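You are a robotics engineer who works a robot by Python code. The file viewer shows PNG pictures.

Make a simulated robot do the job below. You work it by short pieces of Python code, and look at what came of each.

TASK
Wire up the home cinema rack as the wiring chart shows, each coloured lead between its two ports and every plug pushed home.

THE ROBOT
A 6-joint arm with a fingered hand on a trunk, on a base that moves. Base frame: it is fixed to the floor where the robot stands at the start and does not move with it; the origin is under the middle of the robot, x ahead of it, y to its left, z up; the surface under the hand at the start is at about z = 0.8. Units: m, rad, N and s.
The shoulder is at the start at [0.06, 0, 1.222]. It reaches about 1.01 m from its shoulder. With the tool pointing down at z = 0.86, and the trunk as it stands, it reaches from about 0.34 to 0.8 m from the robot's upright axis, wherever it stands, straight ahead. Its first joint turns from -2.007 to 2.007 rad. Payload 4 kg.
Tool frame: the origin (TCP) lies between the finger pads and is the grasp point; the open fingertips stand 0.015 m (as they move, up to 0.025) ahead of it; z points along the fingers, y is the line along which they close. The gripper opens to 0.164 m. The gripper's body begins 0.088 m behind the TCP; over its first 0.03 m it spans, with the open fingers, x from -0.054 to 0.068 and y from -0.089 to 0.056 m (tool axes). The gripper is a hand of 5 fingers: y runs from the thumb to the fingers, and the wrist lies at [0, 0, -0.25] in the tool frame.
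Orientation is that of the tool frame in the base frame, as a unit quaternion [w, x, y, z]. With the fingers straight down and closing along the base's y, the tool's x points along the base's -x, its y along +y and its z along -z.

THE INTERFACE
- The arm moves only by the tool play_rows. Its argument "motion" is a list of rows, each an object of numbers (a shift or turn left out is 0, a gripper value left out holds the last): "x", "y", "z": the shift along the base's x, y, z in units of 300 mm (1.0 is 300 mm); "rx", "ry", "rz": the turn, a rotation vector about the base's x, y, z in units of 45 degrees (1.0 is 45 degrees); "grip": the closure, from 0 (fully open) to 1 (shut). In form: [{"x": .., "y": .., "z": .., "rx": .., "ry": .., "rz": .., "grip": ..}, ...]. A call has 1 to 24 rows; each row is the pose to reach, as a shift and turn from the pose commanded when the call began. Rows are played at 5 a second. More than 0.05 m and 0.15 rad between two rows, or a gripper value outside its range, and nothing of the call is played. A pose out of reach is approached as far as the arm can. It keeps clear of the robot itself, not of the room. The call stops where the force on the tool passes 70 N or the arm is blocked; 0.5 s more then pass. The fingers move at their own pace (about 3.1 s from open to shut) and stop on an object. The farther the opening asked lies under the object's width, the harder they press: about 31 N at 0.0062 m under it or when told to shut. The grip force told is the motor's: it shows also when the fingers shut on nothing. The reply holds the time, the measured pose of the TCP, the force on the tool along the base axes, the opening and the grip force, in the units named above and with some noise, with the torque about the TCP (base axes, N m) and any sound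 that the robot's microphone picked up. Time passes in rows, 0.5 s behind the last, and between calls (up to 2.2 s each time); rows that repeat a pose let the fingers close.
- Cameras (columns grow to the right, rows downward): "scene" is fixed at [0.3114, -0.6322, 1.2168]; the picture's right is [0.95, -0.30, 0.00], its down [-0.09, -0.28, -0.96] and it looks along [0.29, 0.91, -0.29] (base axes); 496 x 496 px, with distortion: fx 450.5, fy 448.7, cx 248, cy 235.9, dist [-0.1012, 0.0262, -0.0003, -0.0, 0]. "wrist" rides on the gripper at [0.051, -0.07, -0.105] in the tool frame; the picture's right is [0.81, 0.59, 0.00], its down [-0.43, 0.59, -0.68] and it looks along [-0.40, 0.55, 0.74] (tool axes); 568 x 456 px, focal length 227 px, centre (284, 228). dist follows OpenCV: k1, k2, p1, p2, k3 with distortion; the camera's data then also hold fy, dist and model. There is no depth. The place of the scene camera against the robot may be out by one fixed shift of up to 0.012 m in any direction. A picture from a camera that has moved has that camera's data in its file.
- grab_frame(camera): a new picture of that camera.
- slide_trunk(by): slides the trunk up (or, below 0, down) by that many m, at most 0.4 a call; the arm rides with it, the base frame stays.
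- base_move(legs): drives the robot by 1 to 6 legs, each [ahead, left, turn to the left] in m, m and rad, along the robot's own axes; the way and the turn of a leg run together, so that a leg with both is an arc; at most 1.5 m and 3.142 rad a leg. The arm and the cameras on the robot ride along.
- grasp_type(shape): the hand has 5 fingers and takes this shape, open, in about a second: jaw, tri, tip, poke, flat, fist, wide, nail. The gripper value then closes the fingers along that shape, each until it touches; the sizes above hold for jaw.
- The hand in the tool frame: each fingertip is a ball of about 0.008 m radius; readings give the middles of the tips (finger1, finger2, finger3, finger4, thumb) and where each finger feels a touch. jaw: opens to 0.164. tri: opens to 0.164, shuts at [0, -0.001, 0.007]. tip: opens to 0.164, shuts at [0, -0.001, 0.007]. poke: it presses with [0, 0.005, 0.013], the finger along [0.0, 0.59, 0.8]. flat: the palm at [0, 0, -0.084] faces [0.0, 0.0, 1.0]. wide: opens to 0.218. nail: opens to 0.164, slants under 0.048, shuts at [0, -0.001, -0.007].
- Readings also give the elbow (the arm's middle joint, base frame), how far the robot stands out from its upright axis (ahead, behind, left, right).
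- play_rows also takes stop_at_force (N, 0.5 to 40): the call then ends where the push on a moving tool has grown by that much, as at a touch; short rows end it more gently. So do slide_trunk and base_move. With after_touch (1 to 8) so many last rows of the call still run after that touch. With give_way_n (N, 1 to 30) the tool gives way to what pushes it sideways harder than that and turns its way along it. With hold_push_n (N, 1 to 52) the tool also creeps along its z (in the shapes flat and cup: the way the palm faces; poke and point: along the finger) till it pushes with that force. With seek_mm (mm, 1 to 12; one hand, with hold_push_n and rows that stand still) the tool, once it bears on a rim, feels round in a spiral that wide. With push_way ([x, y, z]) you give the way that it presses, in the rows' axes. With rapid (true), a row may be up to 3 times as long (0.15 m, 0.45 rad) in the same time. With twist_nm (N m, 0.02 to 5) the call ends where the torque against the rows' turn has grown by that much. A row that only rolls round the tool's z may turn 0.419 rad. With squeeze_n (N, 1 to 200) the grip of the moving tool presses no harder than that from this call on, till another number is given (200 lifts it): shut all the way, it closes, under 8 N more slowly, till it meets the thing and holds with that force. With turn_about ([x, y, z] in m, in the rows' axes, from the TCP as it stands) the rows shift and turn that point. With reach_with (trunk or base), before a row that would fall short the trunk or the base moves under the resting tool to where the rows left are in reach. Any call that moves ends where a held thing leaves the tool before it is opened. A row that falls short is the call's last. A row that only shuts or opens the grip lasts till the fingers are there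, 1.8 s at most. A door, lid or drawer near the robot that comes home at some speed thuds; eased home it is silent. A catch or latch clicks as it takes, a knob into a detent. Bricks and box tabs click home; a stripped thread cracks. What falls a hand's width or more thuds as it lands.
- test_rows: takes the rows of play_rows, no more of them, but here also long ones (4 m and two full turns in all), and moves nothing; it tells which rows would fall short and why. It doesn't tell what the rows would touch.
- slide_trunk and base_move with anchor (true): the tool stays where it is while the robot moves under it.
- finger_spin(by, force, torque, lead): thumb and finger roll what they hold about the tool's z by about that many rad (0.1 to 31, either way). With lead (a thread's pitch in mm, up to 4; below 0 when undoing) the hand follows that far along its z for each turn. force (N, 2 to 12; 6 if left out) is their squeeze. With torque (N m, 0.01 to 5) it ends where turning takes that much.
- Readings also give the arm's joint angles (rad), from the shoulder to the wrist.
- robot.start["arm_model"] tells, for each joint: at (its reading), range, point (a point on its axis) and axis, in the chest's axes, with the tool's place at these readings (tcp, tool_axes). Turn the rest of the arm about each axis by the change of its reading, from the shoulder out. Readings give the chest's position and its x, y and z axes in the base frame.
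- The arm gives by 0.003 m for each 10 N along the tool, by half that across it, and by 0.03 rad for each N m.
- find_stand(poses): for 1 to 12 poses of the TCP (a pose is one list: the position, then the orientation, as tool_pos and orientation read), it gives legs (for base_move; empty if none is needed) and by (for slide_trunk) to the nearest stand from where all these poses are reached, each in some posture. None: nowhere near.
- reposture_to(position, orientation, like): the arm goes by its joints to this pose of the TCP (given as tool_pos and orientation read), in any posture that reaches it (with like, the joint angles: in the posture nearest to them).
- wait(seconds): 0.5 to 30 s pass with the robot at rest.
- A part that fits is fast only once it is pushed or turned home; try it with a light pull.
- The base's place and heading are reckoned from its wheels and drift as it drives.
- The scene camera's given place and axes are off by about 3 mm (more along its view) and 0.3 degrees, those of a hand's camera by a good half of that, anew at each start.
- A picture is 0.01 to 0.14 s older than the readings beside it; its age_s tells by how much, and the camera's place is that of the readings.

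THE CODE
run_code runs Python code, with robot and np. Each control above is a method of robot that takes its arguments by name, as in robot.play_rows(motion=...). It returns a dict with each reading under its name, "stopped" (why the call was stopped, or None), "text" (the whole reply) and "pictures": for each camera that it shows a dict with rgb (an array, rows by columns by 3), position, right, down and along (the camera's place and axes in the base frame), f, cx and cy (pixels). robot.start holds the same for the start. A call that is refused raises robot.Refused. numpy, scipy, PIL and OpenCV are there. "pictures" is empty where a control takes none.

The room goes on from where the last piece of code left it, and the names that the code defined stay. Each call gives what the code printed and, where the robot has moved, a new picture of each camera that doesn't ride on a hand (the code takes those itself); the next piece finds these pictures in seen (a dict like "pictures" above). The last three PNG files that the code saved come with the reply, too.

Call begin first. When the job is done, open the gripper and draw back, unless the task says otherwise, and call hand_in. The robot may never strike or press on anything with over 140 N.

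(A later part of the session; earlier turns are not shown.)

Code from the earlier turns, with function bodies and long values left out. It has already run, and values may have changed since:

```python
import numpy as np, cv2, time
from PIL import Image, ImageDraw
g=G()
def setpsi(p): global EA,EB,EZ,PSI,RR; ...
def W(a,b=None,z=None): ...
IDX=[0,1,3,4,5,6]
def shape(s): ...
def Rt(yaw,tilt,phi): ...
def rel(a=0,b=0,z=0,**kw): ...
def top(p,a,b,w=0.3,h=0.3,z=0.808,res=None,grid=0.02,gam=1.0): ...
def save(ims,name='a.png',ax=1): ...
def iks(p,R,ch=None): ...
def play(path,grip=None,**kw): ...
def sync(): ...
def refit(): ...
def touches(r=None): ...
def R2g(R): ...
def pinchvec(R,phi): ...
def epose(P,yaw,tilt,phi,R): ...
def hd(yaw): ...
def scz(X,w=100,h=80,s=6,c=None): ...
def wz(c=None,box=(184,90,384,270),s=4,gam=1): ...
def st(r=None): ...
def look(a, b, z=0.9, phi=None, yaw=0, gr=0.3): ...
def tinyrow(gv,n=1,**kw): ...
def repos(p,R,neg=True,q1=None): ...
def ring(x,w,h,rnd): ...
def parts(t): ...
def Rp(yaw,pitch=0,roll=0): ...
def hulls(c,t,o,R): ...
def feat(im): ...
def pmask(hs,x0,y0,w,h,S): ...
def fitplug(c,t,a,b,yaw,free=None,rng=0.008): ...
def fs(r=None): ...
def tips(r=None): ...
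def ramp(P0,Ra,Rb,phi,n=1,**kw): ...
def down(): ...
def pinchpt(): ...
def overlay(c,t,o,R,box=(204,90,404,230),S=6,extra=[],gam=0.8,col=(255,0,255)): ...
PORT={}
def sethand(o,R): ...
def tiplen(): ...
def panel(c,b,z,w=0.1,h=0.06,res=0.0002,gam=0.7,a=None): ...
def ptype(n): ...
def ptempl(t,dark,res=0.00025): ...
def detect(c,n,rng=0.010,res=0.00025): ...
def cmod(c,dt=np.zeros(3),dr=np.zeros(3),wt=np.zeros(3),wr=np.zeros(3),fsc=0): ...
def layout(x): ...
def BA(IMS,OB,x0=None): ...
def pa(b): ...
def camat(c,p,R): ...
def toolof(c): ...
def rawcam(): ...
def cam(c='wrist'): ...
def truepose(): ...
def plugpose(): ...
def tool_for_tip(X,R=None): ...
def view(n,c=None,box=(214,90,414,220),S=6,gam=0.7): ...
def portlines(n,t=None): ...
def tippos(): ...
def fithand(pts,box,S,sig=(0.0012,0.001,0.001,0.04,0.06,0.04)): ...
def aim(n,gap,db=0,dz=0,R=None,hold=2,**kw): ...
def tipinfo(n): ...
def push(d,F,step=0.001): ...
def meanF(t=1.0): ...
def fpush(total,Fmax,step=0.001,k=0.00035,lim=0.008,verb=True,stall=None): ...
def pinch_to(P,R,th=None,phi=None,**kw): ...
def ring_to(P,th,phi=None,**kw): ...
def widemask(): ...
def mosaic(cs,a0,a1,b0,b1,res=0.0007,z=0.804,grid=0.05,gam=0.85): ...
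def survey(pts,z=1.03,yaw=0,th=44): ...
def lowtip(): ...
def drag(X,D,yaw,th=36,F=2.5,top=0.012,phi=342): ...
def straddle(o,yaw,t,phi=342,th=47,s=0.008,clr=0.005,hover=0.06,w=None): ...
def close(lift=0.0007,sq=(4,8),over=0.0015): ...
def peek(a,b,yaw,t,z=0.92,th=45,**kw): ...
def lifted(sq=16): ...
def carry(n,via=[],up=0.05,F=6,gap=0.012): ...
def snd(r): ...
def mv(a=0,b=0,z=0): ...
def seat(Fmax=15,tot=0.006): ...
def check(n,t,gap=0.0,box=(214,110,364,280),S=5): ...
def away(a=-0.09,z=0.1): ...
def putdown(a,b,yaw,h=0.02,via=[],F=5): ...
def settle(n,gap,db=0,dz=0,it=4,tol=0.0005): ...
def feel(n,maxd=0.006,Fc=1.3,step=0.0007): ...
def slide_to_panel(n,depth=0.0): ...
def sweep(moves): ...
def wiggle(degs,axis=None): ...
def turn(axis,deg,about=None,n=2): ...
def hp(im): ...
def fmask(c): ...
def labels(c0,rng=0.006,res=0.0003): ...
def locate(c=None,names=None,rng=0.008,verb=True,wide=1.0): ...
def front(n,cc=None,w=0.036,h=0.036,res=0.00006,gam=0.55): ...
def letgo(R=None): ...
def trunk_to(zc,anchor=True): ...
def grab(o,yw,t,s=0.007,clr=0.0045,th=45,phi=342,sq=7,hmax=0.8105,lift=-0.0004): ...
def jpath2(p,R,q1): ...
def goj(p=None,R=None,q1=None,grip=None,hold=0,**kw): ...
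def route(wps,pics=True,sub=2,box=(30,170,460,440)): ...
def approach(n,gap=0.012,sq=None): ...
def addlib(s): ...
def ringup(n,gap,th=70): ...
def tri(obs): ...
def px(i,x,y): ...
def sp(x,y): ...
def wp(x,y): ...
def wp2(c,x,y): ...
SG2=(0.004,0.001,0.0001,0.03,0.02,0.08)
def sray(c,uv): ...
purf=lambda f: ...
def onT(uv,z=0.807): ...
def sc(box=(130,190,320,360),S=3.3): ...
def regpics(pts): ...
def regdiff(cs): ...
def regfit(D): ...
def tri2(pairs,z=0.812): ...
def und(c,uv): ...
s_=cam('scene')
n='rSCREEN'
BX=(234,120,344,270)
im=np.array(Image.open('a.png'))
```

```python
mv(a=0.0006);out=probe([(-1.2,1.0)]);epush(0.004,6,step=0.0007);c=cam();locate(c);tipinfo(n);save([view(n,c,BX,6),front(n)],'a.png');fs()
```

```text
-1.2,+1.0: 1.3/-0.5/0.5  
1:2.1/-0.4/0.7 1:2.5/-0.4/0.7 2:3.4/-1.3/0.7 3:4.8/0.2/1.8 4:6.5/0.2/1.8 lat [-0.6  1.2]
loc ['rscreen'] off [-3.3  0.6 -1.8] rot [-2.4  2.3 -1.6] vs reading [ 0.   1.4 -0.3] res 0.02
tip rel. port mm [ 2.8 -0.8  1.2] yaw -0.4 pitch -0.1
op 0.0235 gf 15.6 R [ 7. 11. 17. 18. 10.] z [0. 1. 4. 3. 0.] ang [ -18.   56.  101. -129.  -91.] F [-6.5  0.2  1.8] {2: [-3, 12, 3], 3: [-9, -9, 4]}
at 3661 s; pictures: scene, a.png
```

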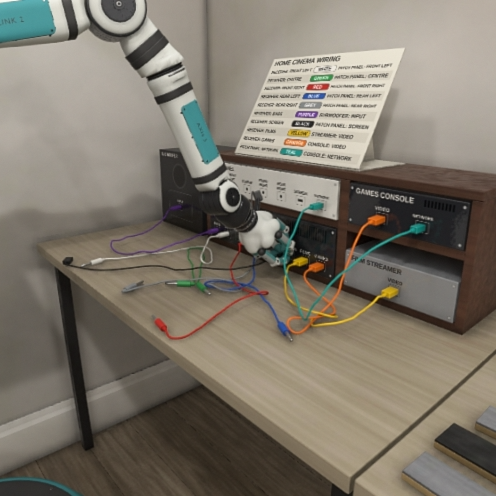

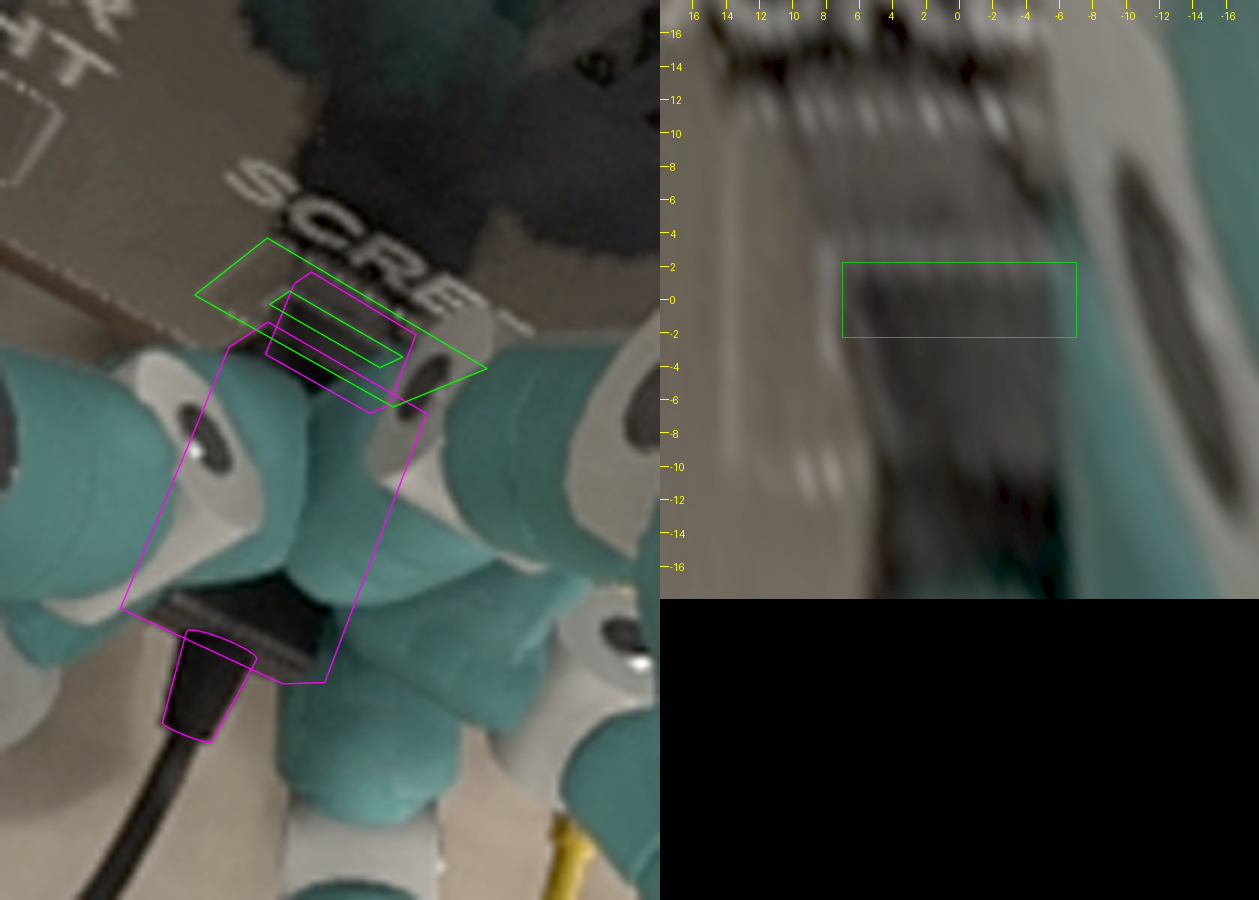

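```python
r,F,d=epush(0.008,11.5,step=0.0007,lim=0.002);c=cam();locate(c);tipinfo(n);save([view(n,c,BX,6),front(n)],'a.png');fs()
```

```text
1:6.8/0.1/1.6 1:7.1/-0.2/0.7 2:8.1/-0.3/0.6 3:10.0/0.1/2.1 4:10.3/0.0/1.5 4:11.4/-1.2/1.4 5:12.3/-0.8/1.6 lat [-0.4  1.9]
no ports seen
tip rel. port mm [ 7.7 -1.1  3.1] yaw -0.4 pitch -0.1
op 0.0235 gf 16.3 R [ 7. 11. 17. 16. 10.] z [0. 1. 3. 3. 0.] ang [ -18.   56.  101. -129.  -91.] F [-12.3  -0.8   1.6] {2: [-3, 12, 3], 3: [-9, -9, 3]}
at 3668 s; pictures: scene, a.png
```

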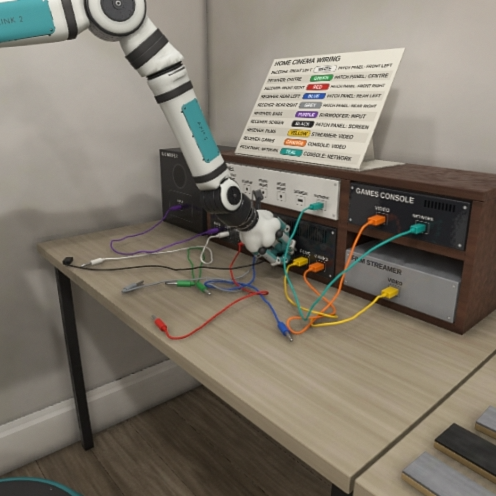

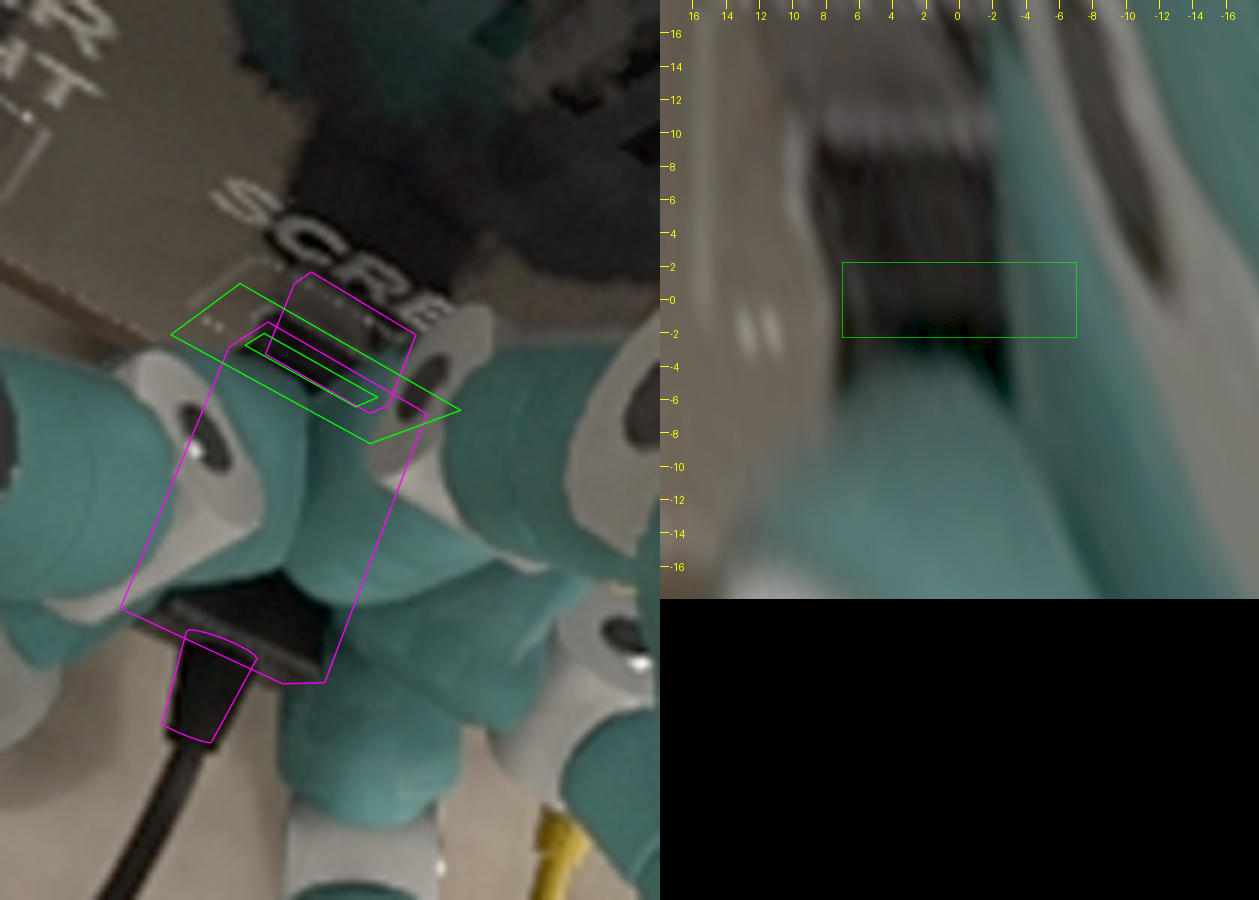

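```python
sweep([(0,0,-0.8),(0,0,-0.8),(0,0,-0.8),(0,-0.7,0),(0,1.4,0),(0,-0.7,0),(0,0,0.8)]);c=cam();g.off=W(-0.0055,0.0006,-0.003);locate(c);tipinfo(n);save([view(n,c,BX,6),front(n)],'a.png');fs()
```

```text
+0.0,+0.0,-0.8:12.3/-1.1/2.7  +0.0,+0.0,-0.8:12.5/-1.4/2.9  +0.0,+0.0,-0.8:12.6/-1.2/3.0  +0.0,-0.7,+0.0:11.5/-0.1/3.3  +0.0,+1.4,+0.0:12.2/-1.2/2.6  +0.0,-0.7,+0.0:12.0/-1.4/2.6  +0.0,+0.0,+0.8:11.5/-1.5/2.0
loc ['rscreen'] off [-6.   0.9 -2.4] rot [-2.   4.2 -2.7] vs reading [ 0.2 -0.1  0.1] res 0.00
tip rel. port mm [ 5.  -0.9  0.8] yaw -0.5 pitch -0.2
op 0.0237 gf 15.7 R [ 7. 11. 17. 17. 10.] z [0. 1. 3. 2. 0.] ang [ -18.   56.  101. -131.  -91.] F [-11.5  -1.5   2. ] {2: [-3, 11, 3], 3: [-9, -9, 3]}
at 3678 s; pictures: scene, a.png
```

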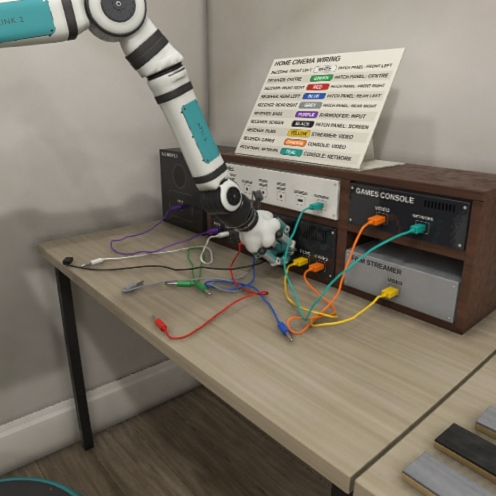

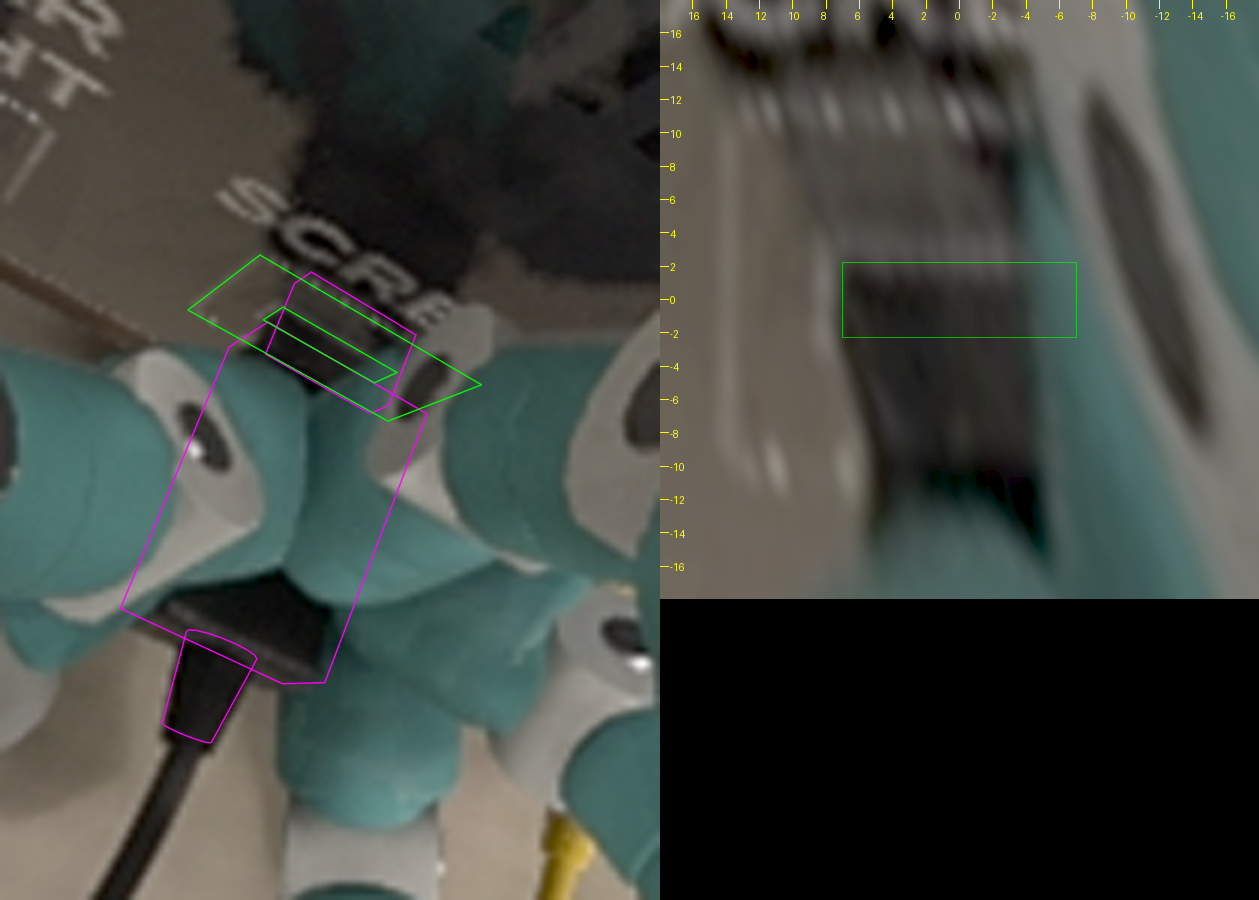

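```python
print(mv(a=-0.002),mv(a=-0.0015));g.off=W(-0.003,0.0007,-0.0015);locate();tipinfo(n)
wiggle([-1.5,-1.5,-1.5],EB);wiggle([-1,-1],EZ);c=cam();locate(c);tipinfo(n)
sweep([(0.8,0,0)]*4);c=cam();g.off=g.off+W(-0.0015,0,-0.0005);locate(c);tipinfo(n);save([view(n,c,BX,6),front(n)],'a.png');fs()
```

```text
[-8.6 -0.5  1.3] [-6.  -1.1  0.9]
loc ['rscreen'] off [-3.9  1.4 -0.9] rot [-2.9  4.4 -2.2] vs reading [ 0.7 -0.1  0.4] res 0.01
tip rel. port mm [ 3.5 -0.4  2.4] yaw -0.4 pitch -0.3
-2:5.9/0.5/1.4  -3:6.0/-0.5/1.1  -4:6.2/-0.1/1.0
-1:6.0/-0.3/1.2  -2:6.0/-0.4/1.1
loc ['rscreen'] off [-3.9  0.9 -1.5] rot [-4.   3.9 -1.9] vs reading [1.5 0.1 0.7] res 0.02
tip rel. port mm [ 3.6 -0.9  1.8] yaw -2.4 pitch 4.3
+0.8,+0.0,+0.0:8.4/-0.6/1.6  +0.8,+0.0,+0.0:9.9/-0.2/1.5  +0.8,+0.0,+0.0:11.7/-1.0/1.8  +0.8,+0.0,+0.0:11.5/-1.2/1.8
loc ['rscreen'] off [-6.4  1.  -1.4] rot [-5.1  4.5 -3.1] vs reading [ 1.3 -0.2  0.7] res 0.02
tip rel. port mm [ 4.3 -0.8  1.9] yaw -2.5 pitch 4.2
op 0.0235 gf 15.9 R [ 7. 11. 17. 17. 10.] z [0. 1. 3. 4. 0.] ang [ -18.   56.   99. -129.  -91.] F [-11.5  -1.2   1.8] {2: [-2, 12, 3], 3: [-9, -9, 4]}
at 3695 s; pictures: scene, a.png
```

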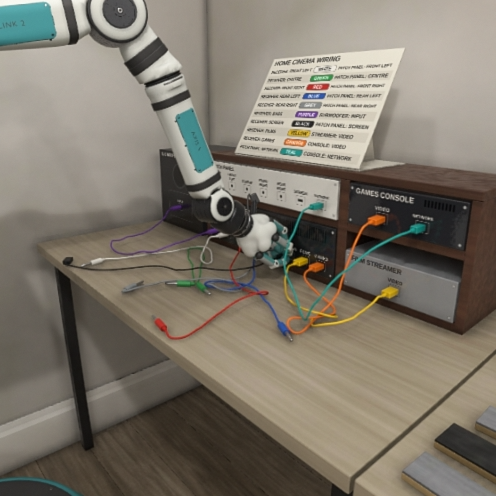

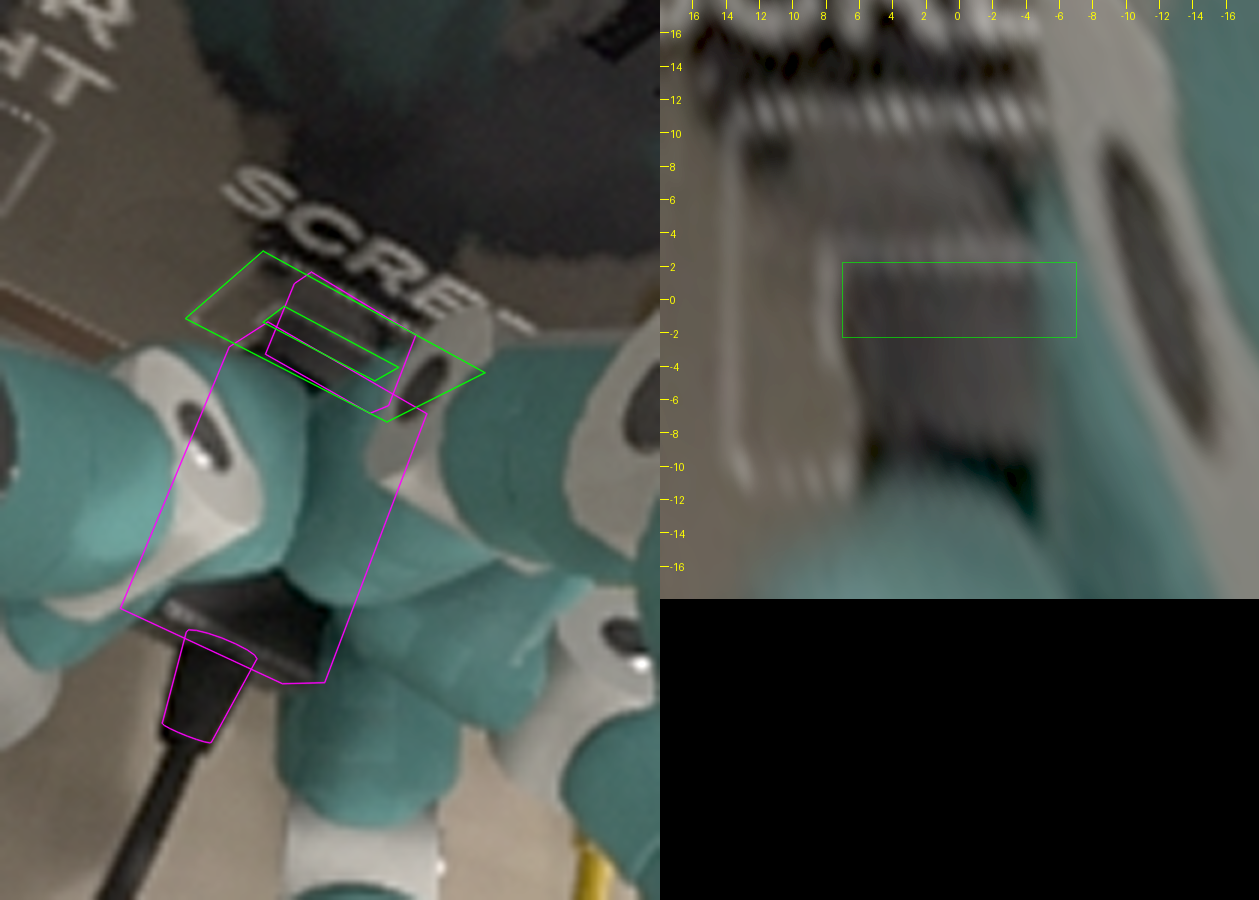

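```python
print(mv(a=-0.001));wiggle([1],EZ);wiggle([-1.5,-1.5,-1.5,1.5,1.5,1.5,1.5,1.5,1.5],EA);print(g.last['moment']);c=cam();locate(c);tipinfo(n);save([view(n,c,BX,6),front(n)],'a.png');fs()
```

```text
[-10.   -1.1   1.8]
+1:9.0/-0.5/1.2
-2:9.0/-0.8/1.8  -3:5.5/-0.1/1.2  -4:5.4/0.3/1.5  -3:7.5/0.4/1.7  -2:6.1/-0.9/1.2  +0:5.9/-1.0/1.2  +2:7.5/-0.3/1.7  +3:5.9/0.2/1.0  +4:5.8/-0.5/0.9
[-0.12, -0.03, -0.02]
loc ['rscreen'] off [-4.2  1.  -0.4] rot [-5.1  3.6 -4.1] vs reading [ 0.3 -0.   0.2] res 0.00
tip rel. port mm [ 5.5 -0.8  2.9] yaw -1.9 pitch 4.2
op 0.0235 gf 16.1 R [ 7. 11. 16. 17. 10.] z [0. 2. 3. 2. 0.] ang [ -18.   54.   97. -130.  -91.] F [-5.8 -0.5  0.9] {2: [-3, 11, 3], 3: [-9, -9, 3]}
at 3715 s; pictures: scene, a.png
```

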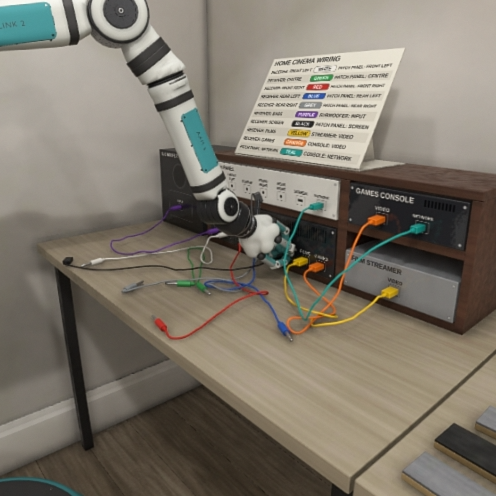

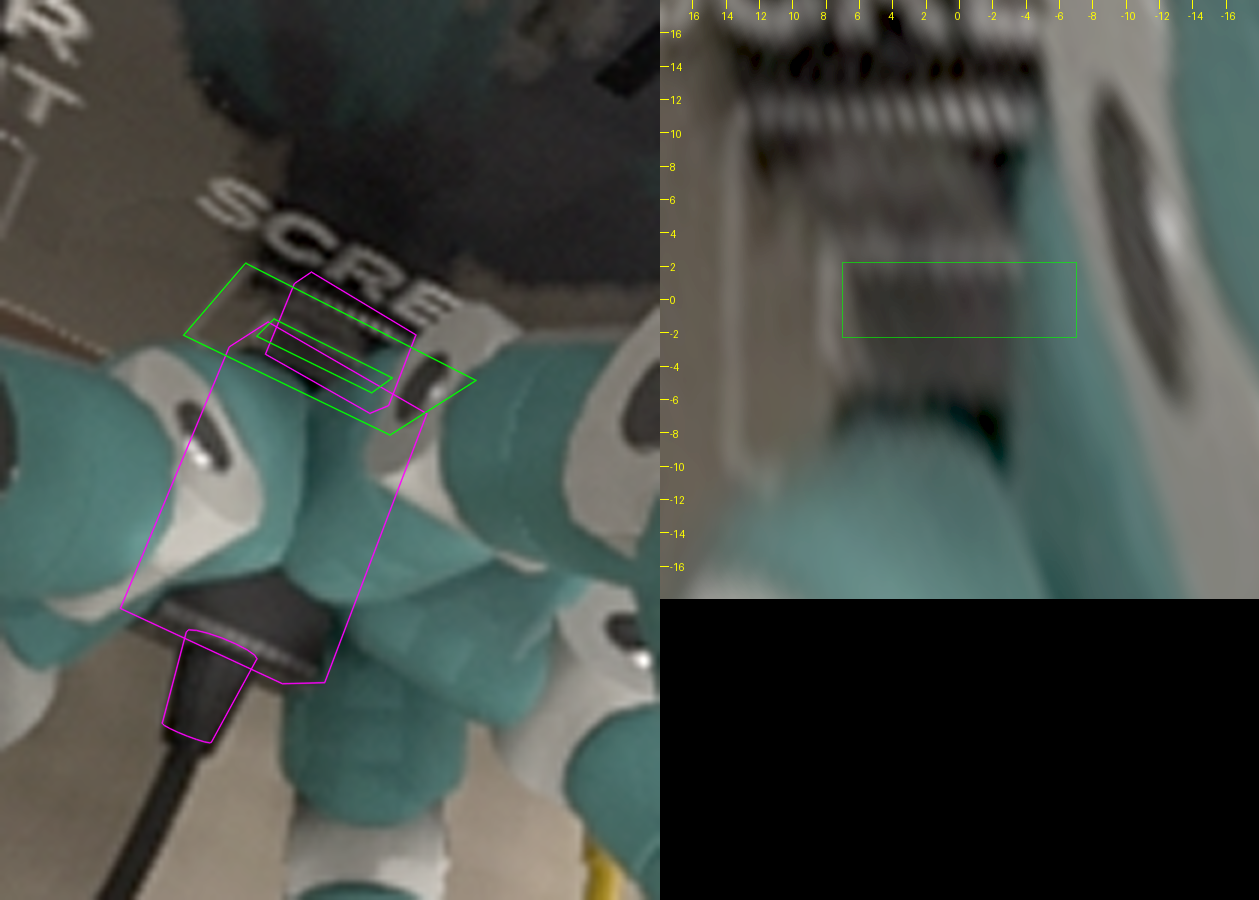

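```python
wiggle([-2.5,-2.5,-1.5],EA);r,F,d=epush(0.007,12,step=0.0008,lim=0.001);c=cam();g.off=W(-0.0005-0.00048*-F[0],0.001,-0.0015);locate(c);tipinfo(n);save([view(n,c,BX,6),front(n)],'a.png');fs()
```

```text
-2:4.8/-0.1/2.1  -5:6.2/0.3/2.9  -6:4.4/0.1/2.0
1:8.1/-0.2/2.7 2:9.1/-0.6/3.0 2:8.2/0.4/2.4 3:9.8/0.4/3.2 4:10.5/0.4/3.2 5:11.2/-0.3/3.8 6:11.9/-0.5/3.9 6:9.0/-0.0/3.3snap lat [0. 1.]
no ports seen
tip rel. port mm [11.2 -0.8  2.8] yaw -1.4 pitch 4.3
op 0.0239 gf 16.0 R [ 7. 10. 17. 17. 10.] z [-1.  2.  3.  2.  0.] ang [ -13.   60.   93. -130.  -91.] F [-9.  -0.   3.3] {2: [-1, 12, 3], 3: [-9, -9, 3]}
at 3729 s; pictures: scene, a.png
```

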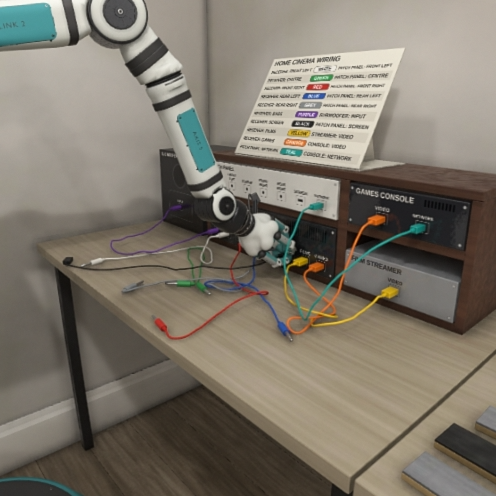

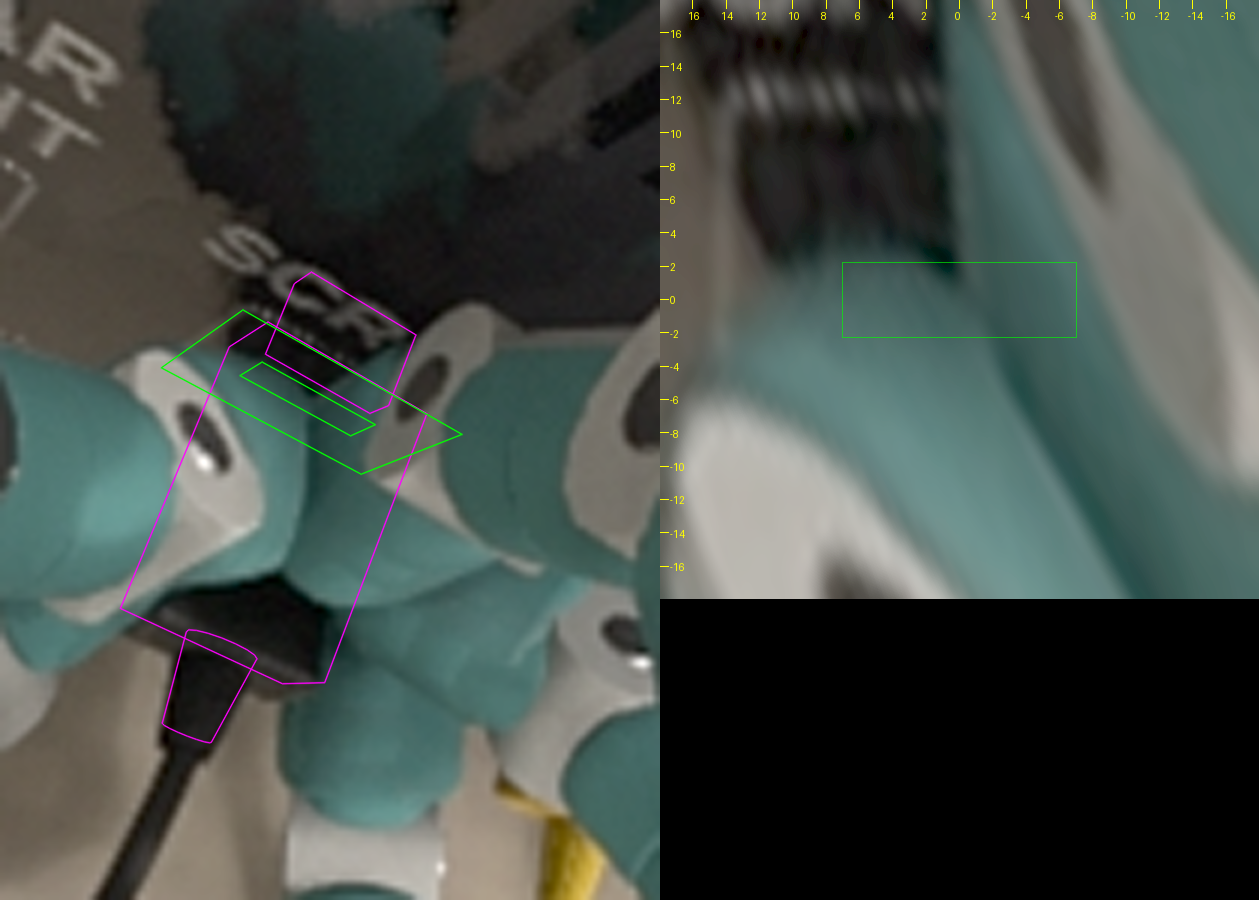

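```python
mv(a=0.001);mv(a=-0.003);letgo();g.off=W(-0.0012,0.0008,-0.001);rel(a=-0.004,z=0.004,hold=3);v=check(n,'hdmi',0.0);save([v,scz(W(PORT[n]),80,80,8)],'a.png')
```

```text
op 0.0471 gf 0.1 R [31. 32. 32. 32. 31.] z [6. 7. 7. 6. 6.] ang [ -19.   54.  127. -163.  -90.] F [-0.2 -0.2  0.1] {}
loc ['rscreen'] off [-1.1  1.  -1.5] rot [-4.1  3.6 -3.6] vs reading [ 0.2  0.7 -0.1] res 0.01
at 3736 s; pictures: scene, a.png
```

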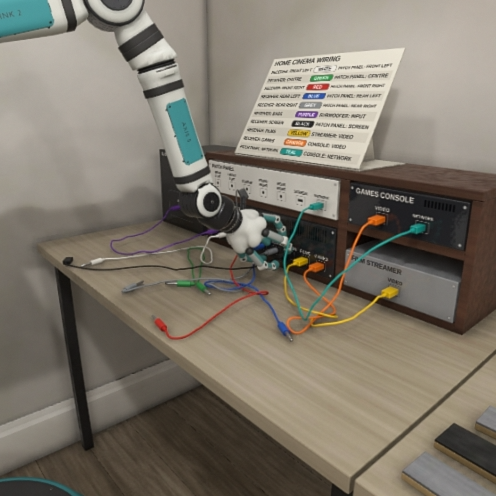

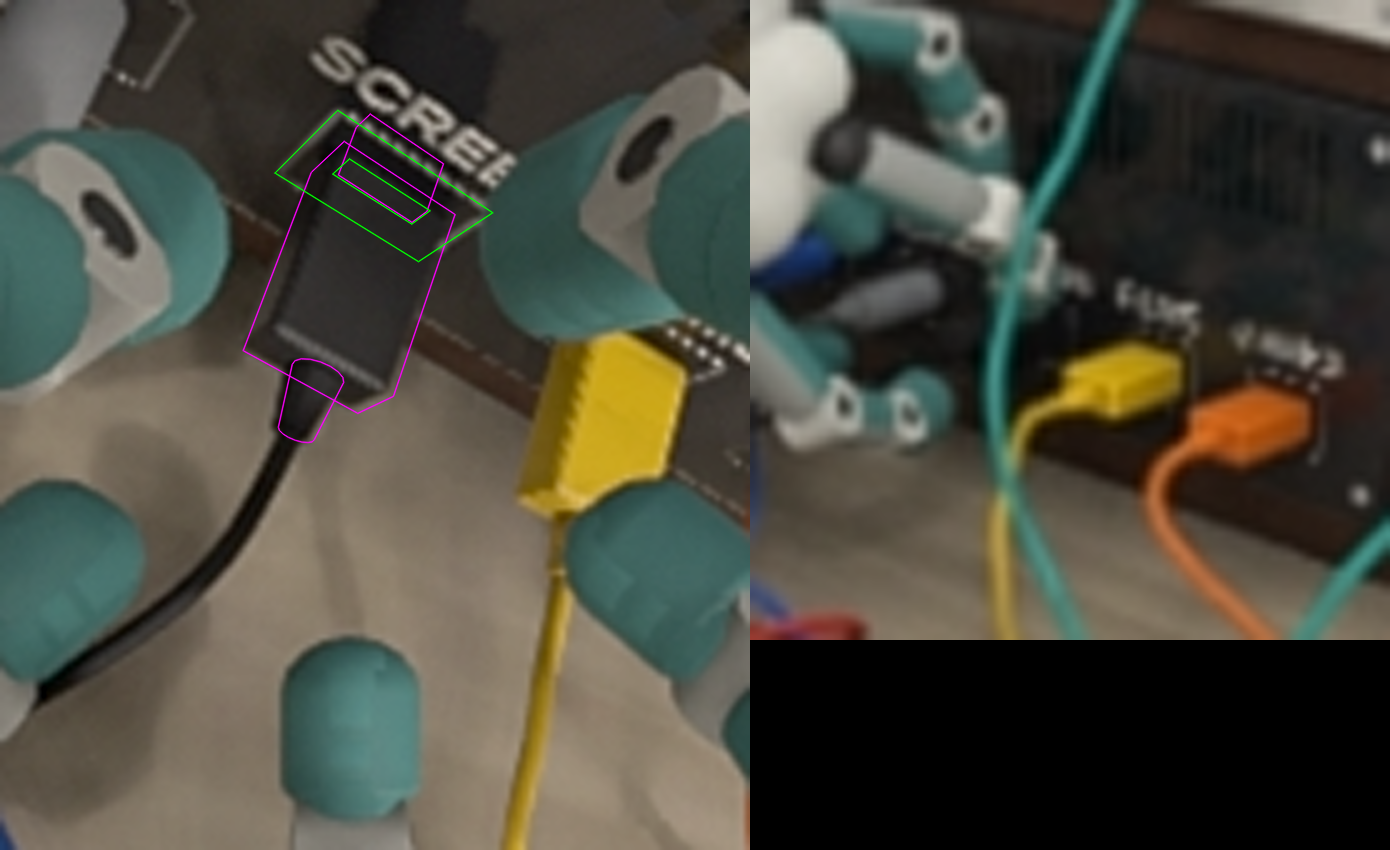

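```python
ringup(n,0.0005);fpush(0.012,17,lim=0.002,k=0.00015);fs();save([unring(n,'hdmi')],'a.png')
```

```text
op 0.0168 gf 0.0 R [15. 15. 15. 16. 16.] z [7. 6. 7. 6. 6.] ang [ -19.   59.  123. -162.  -91.] F [-0.   0.3  0.3] {}
op 0.0001 gf 2.7 R [8. 9. 8. 9. 8.] z [11. 11. 11. 11.  9.] ang [ -14.   60.  126. -156.  -89.] F [-2.7 -0.   0.3] {0: [4, -2, 12], 1: [2, 3, 13], 2: [-3, 2, 14], 3: [-4, -2, 13]}
1:8.3/-0.8/1.5 2:9.9/0.4/1.5 3:11.9/0.3/1.4 4:12.3/0.3/0.5 5:14.7/0.3/1.5 6:15.9/0.9/0.9 7:18.5/1.0/1.0 lat [0.1 1.1]
op 0.0001 gf 3.6 R [ 7.  9.  8. 10.  8.] z [12. 11. 11. 11.  9.] ang [ -17.   60.  126. -163.  -89.] F [-18.5   1.    1. ] {0: [3, -2, 12], 2: [-3, 3, 13], 3: [-5, -1, 13]}
loc ['rscreen'] off [-1.9  0.8 -1.2] rot [-2.3  0.8 -1.6] vs reading [0.6 0.1 0.9] res 0.02
at 3757 s; pictures: scene, a.png
```

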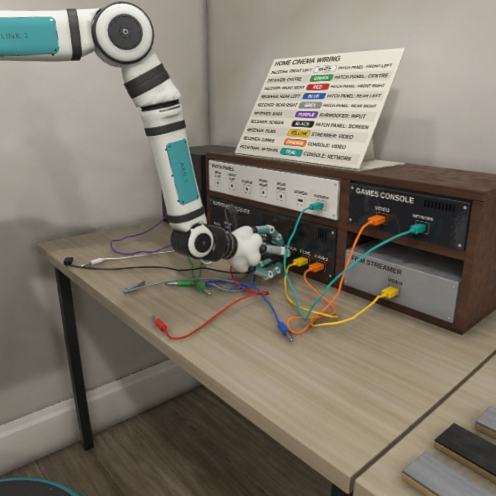

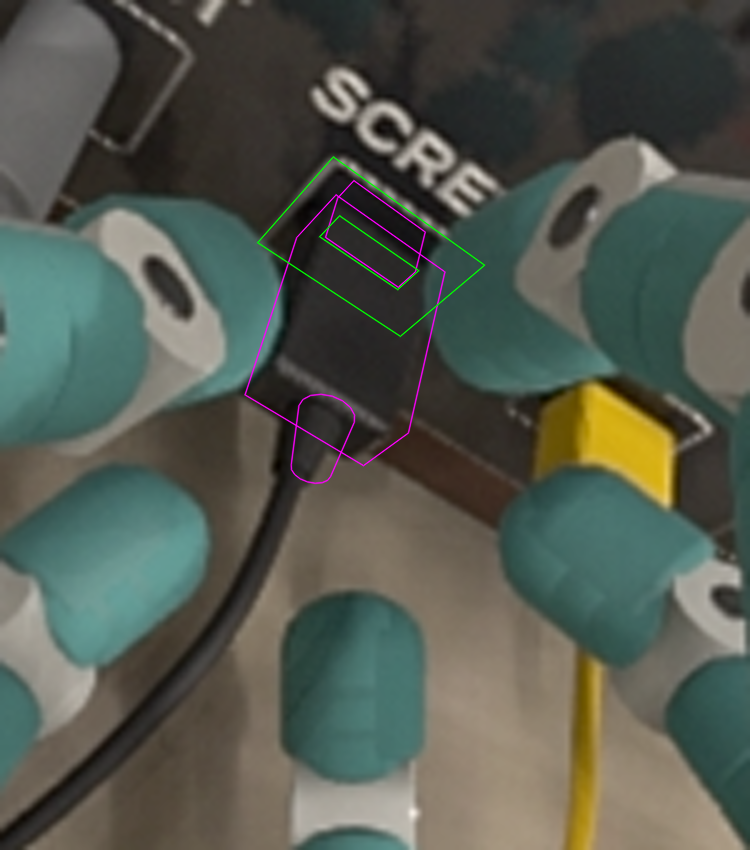

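```python
away(a=-0.12,z=0.16);trunk_to(1.36,anchor=False)
cs=survey([(0.6,0.05),(0.56,0.2),(0.52,0.34),(0.47,0.46)],z=1.04);g.cs=cs
save(mosaic(cs,0.36,0.84,-0.12,0.6,res=0.0005),'a.png');save([top(cs[-1],0.45,0.46,0.2,0.16,res=0.00025,z=0.806),wz(cam('scene'),(40,235,120,285),10,0.8)],'b.png')
```

```text
t 3766.8 abz [0.635  0.0198 1.0409] F [-0.6  0.2  0. ] open 0.0408 gf 0.0 q [ 0.38  0.56  2.21 -0.65 -0.46  2.2 ]
at 3775 s; pictures: scene, a.png, b.png
```

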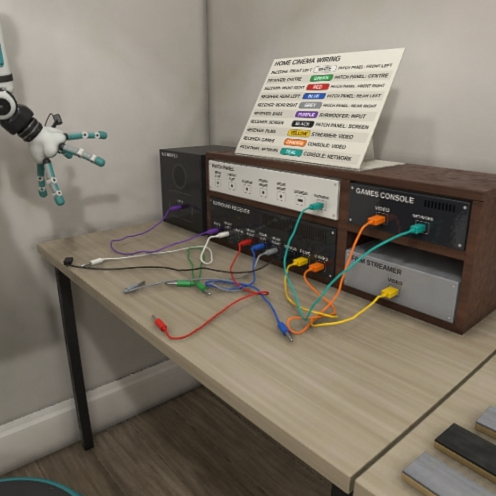

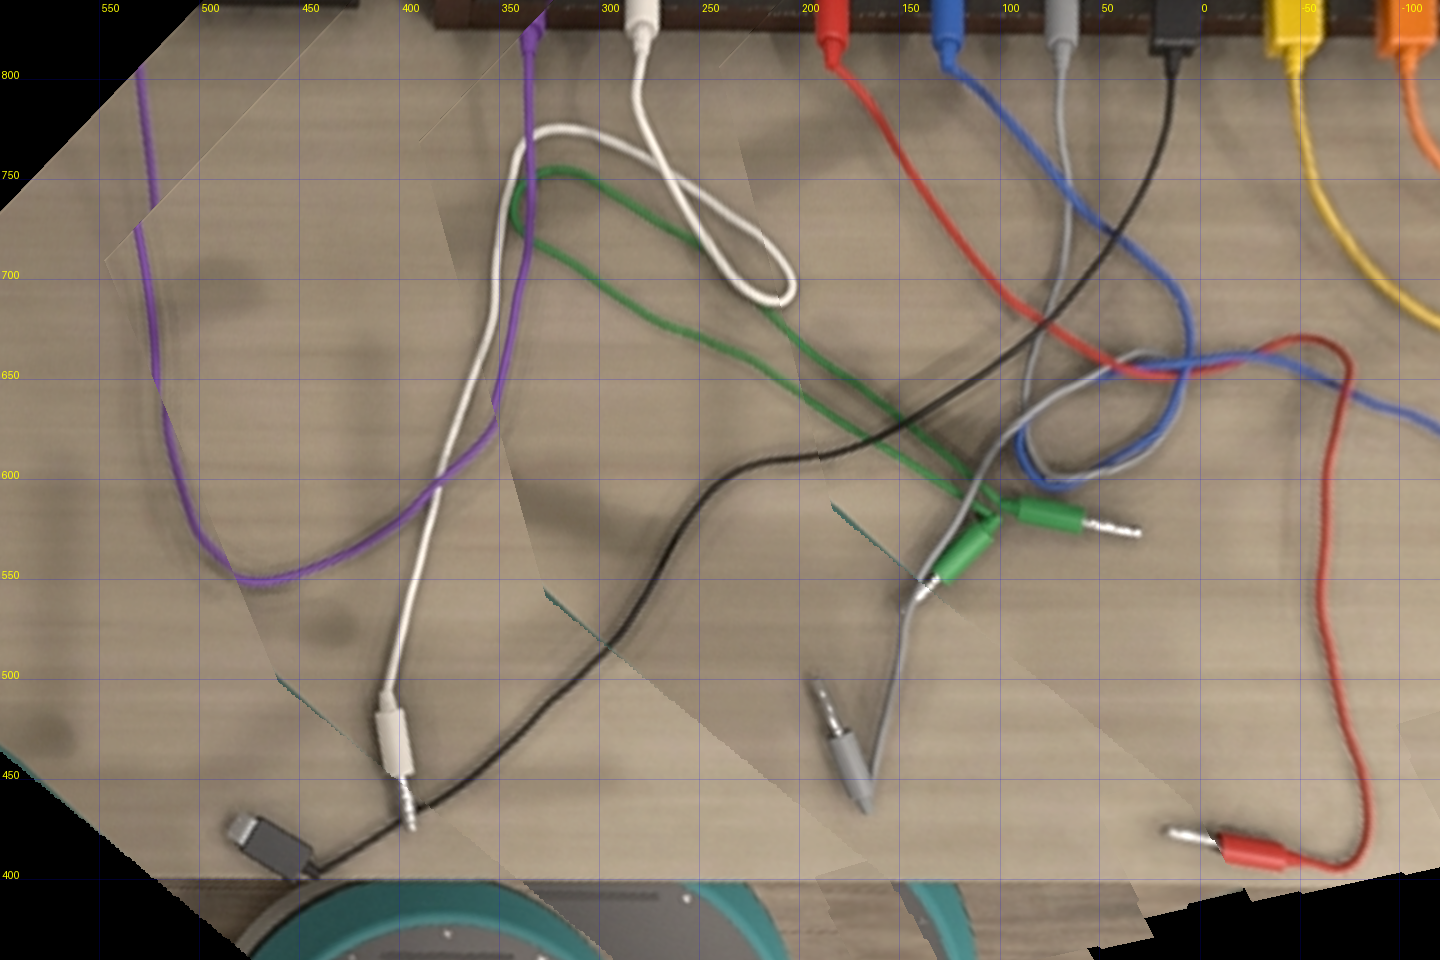

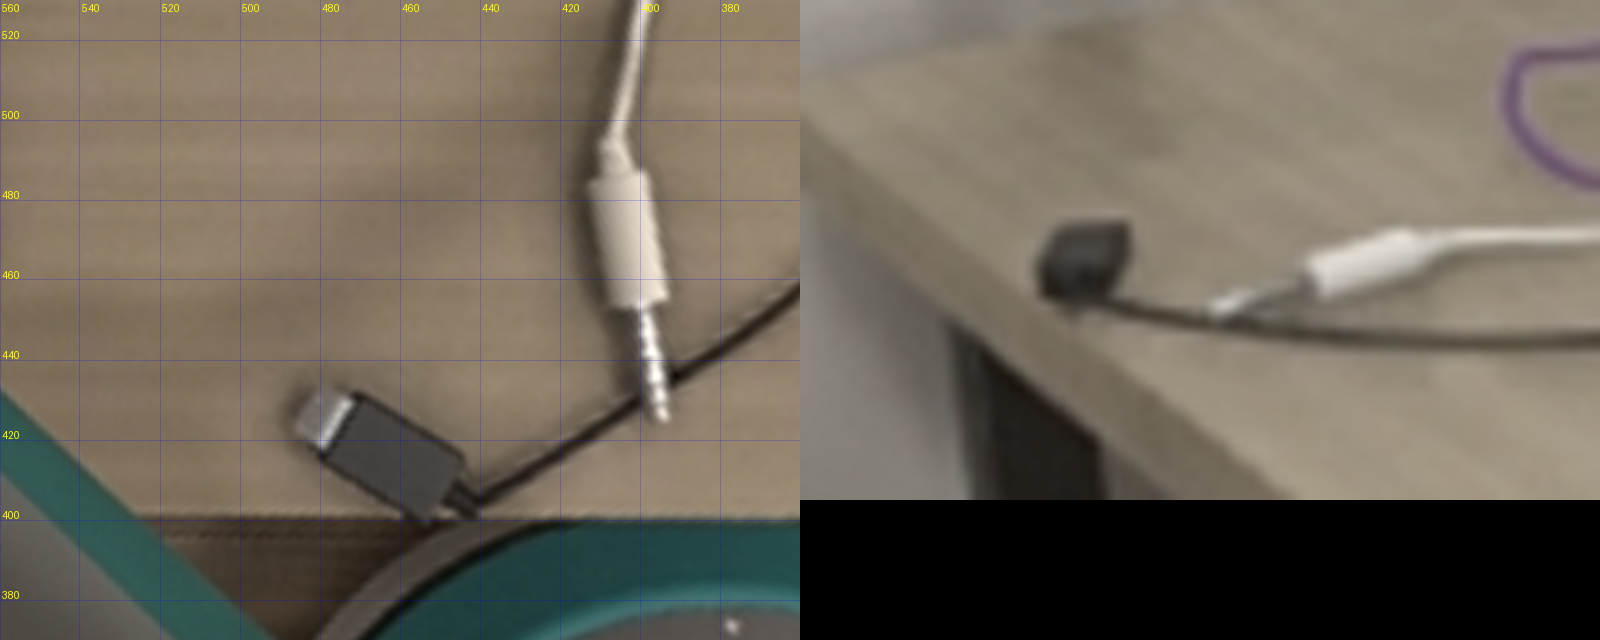

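```python
for z in (1.0,0.92,0.826): print([q[IDX].round(2).tolist() for q in iks(W(0.416,0.462,z),Rt(58,45,342))])
shape('jaw');goj(W(0.44,0.47,1.0),Rt(50,45,342),grip=0.4,squeeze_n=200);st()
o,yw=peek(0.416,0.462,58,'hdmi');save([g.vis,wz(g.c,(120,100,420,400),3)],'a.png');st()
```

```text
[[-0.54, 0.77, 2.46, 2.7, 0.87, -1.31], [-0.54, 0.78, 2.46, -0.44, -0.87, 1.83]]
[[-0.54, 1.05, 2.31, 2.74, 0.98, -1.38], [-0.54, 1.05, 2.31, -0.41, -0.98, 1.76]]
[[-0.54, 1.34, 2.09, 2.75, 1.04, -1.41], [-0.54, 1.34, 2.09, -0.39, -1.04, 1.73]]
t 3778.1 abz [0.4409 0.4705 1.0011] F [-0.3 -1.1  0.8] open 0.0968 gf 0.1 q [-0.6   0.77  2.42 -0.27 -0.83  1.87]
fit hdmi rear [0.4071 0.4468 0.806 ] yaw 60.3 q 0.87 {}
t 3779.5 abz [0.4199 0.471  0.92  ] F [ 0.2 -0.1 -0.1] open 0.1125 gf 0.1 q [-0.56  1.03  2.3  -0.39 -0.96  1.78]
at 3779 s; pictures: scene, a.png
```

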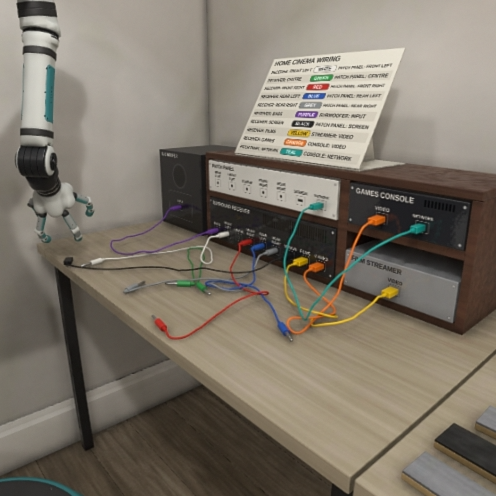

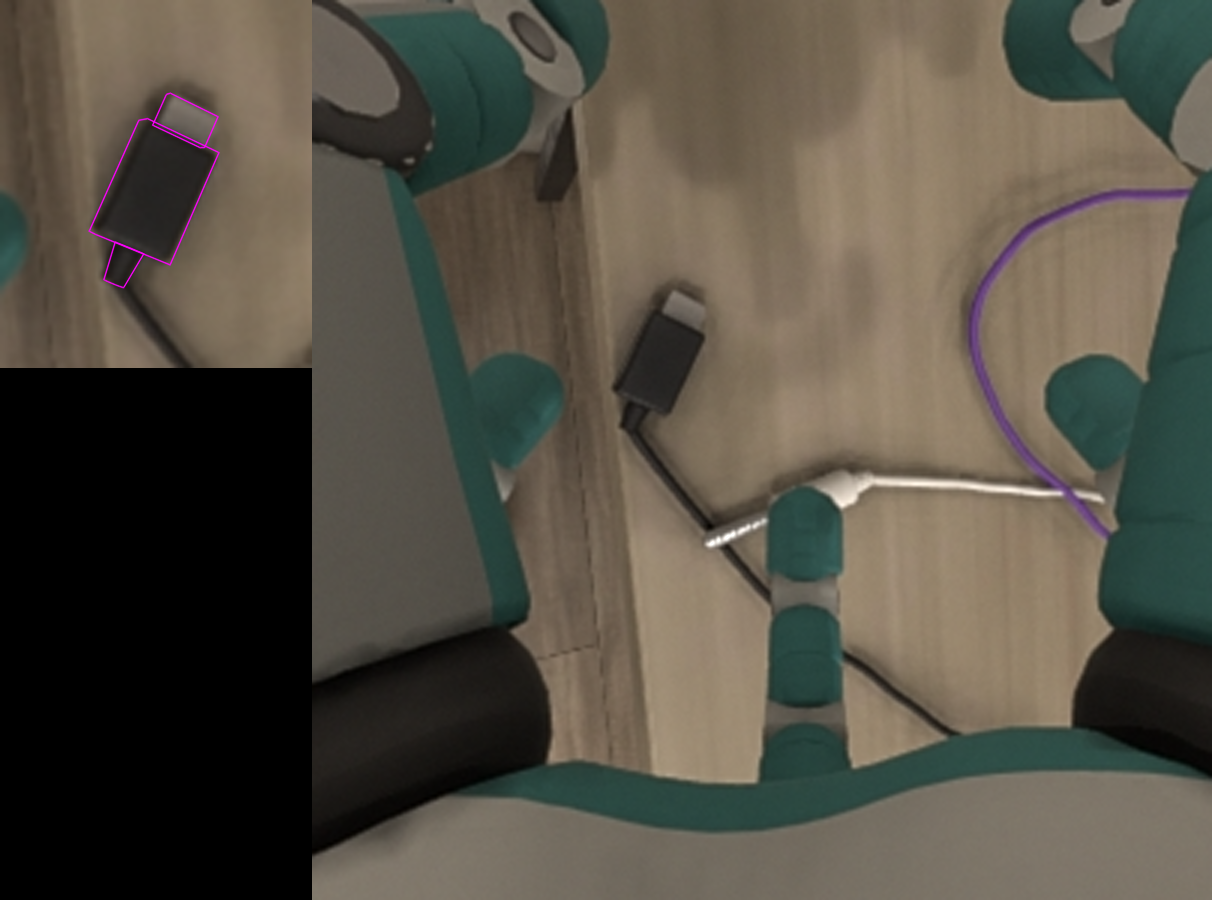

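```python
ok=grab(o,yw,'hdmi',s=0.008,sq=16,lift=0.0002);print(ok);save([g.v0,g.v1,wz(cam('scene'),(30,215,130,295),6,0.8)],'a.png');st()
```

```text
STOP: stopped in row 14: the force on the tool changed by as much as was asked; the commanded pose now lies on the row's line, as far along as the tool got
pinch height 0.8085
op 0.0608 gf 0.1 R [39. 39. 38. 38. 40.] z [7. 6. 7. 7. 7.] ang [ -18.   55.  125. -163.  -89.] F [-0.1  0.   1.9] {2: [-29, 33, 11]}
op 0.0401 gf 2.1 R [26. 26. 26. 29. 26.] z [6. 6. 6. 6. 6.] ang [ -17.   56.  122. -161.  -89.] F [-0.1  0.1 -0.1] {2: [-16, 16, 6], 3: [-24, -4, 5]}
op 0.0377 gf 1.8 R [24. 24. 26. 28. 25.] z [5. 7. 6. 6. 6.] ang [ -19.   55.  122. -158.  -90.] F [ 0.  -0.1 -0.2] {2: [-16, 15, 6], 3: [-24, -4, 6]}
op 0.0377 gf 3.5 R [23. 22. 25. 27. 23.] z [5. 4. 5. 5. 5.] ang [ -20.   54.  119. -160.  -92.] F [ 0.2  0.1 -0.3] {2: [-14, 15, 5], 3: [-22, -4, 7]}
op 0.0313 gf 15.6 R [ 8. 12. 16. 19. 13.] z [-2. -1.  2.  3.  1.] ang [ -21.   52.  100. -142.  -95.] F [ 0.  -0.1 -0.6] {1: [4, 7, 3], 2: [-4, 12, 2], 3: [-13, -7, 3]}
True
t 3799.8 abz [0.4168 0.4619 0.8579] F [ 0.  -0.1 -0.6] open 0.0313 gf 15.6 q [-0.51  1.24  2.17 -0.45 -1.01  1.72]
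  touch [None, [0.0044, 0.0069, 0.0031], [-0.0043, 0.0121, 0.0024], [-0.0133, -0.0073, 0.0027], None]
at 3800 s; pictures: scene, a.png
```

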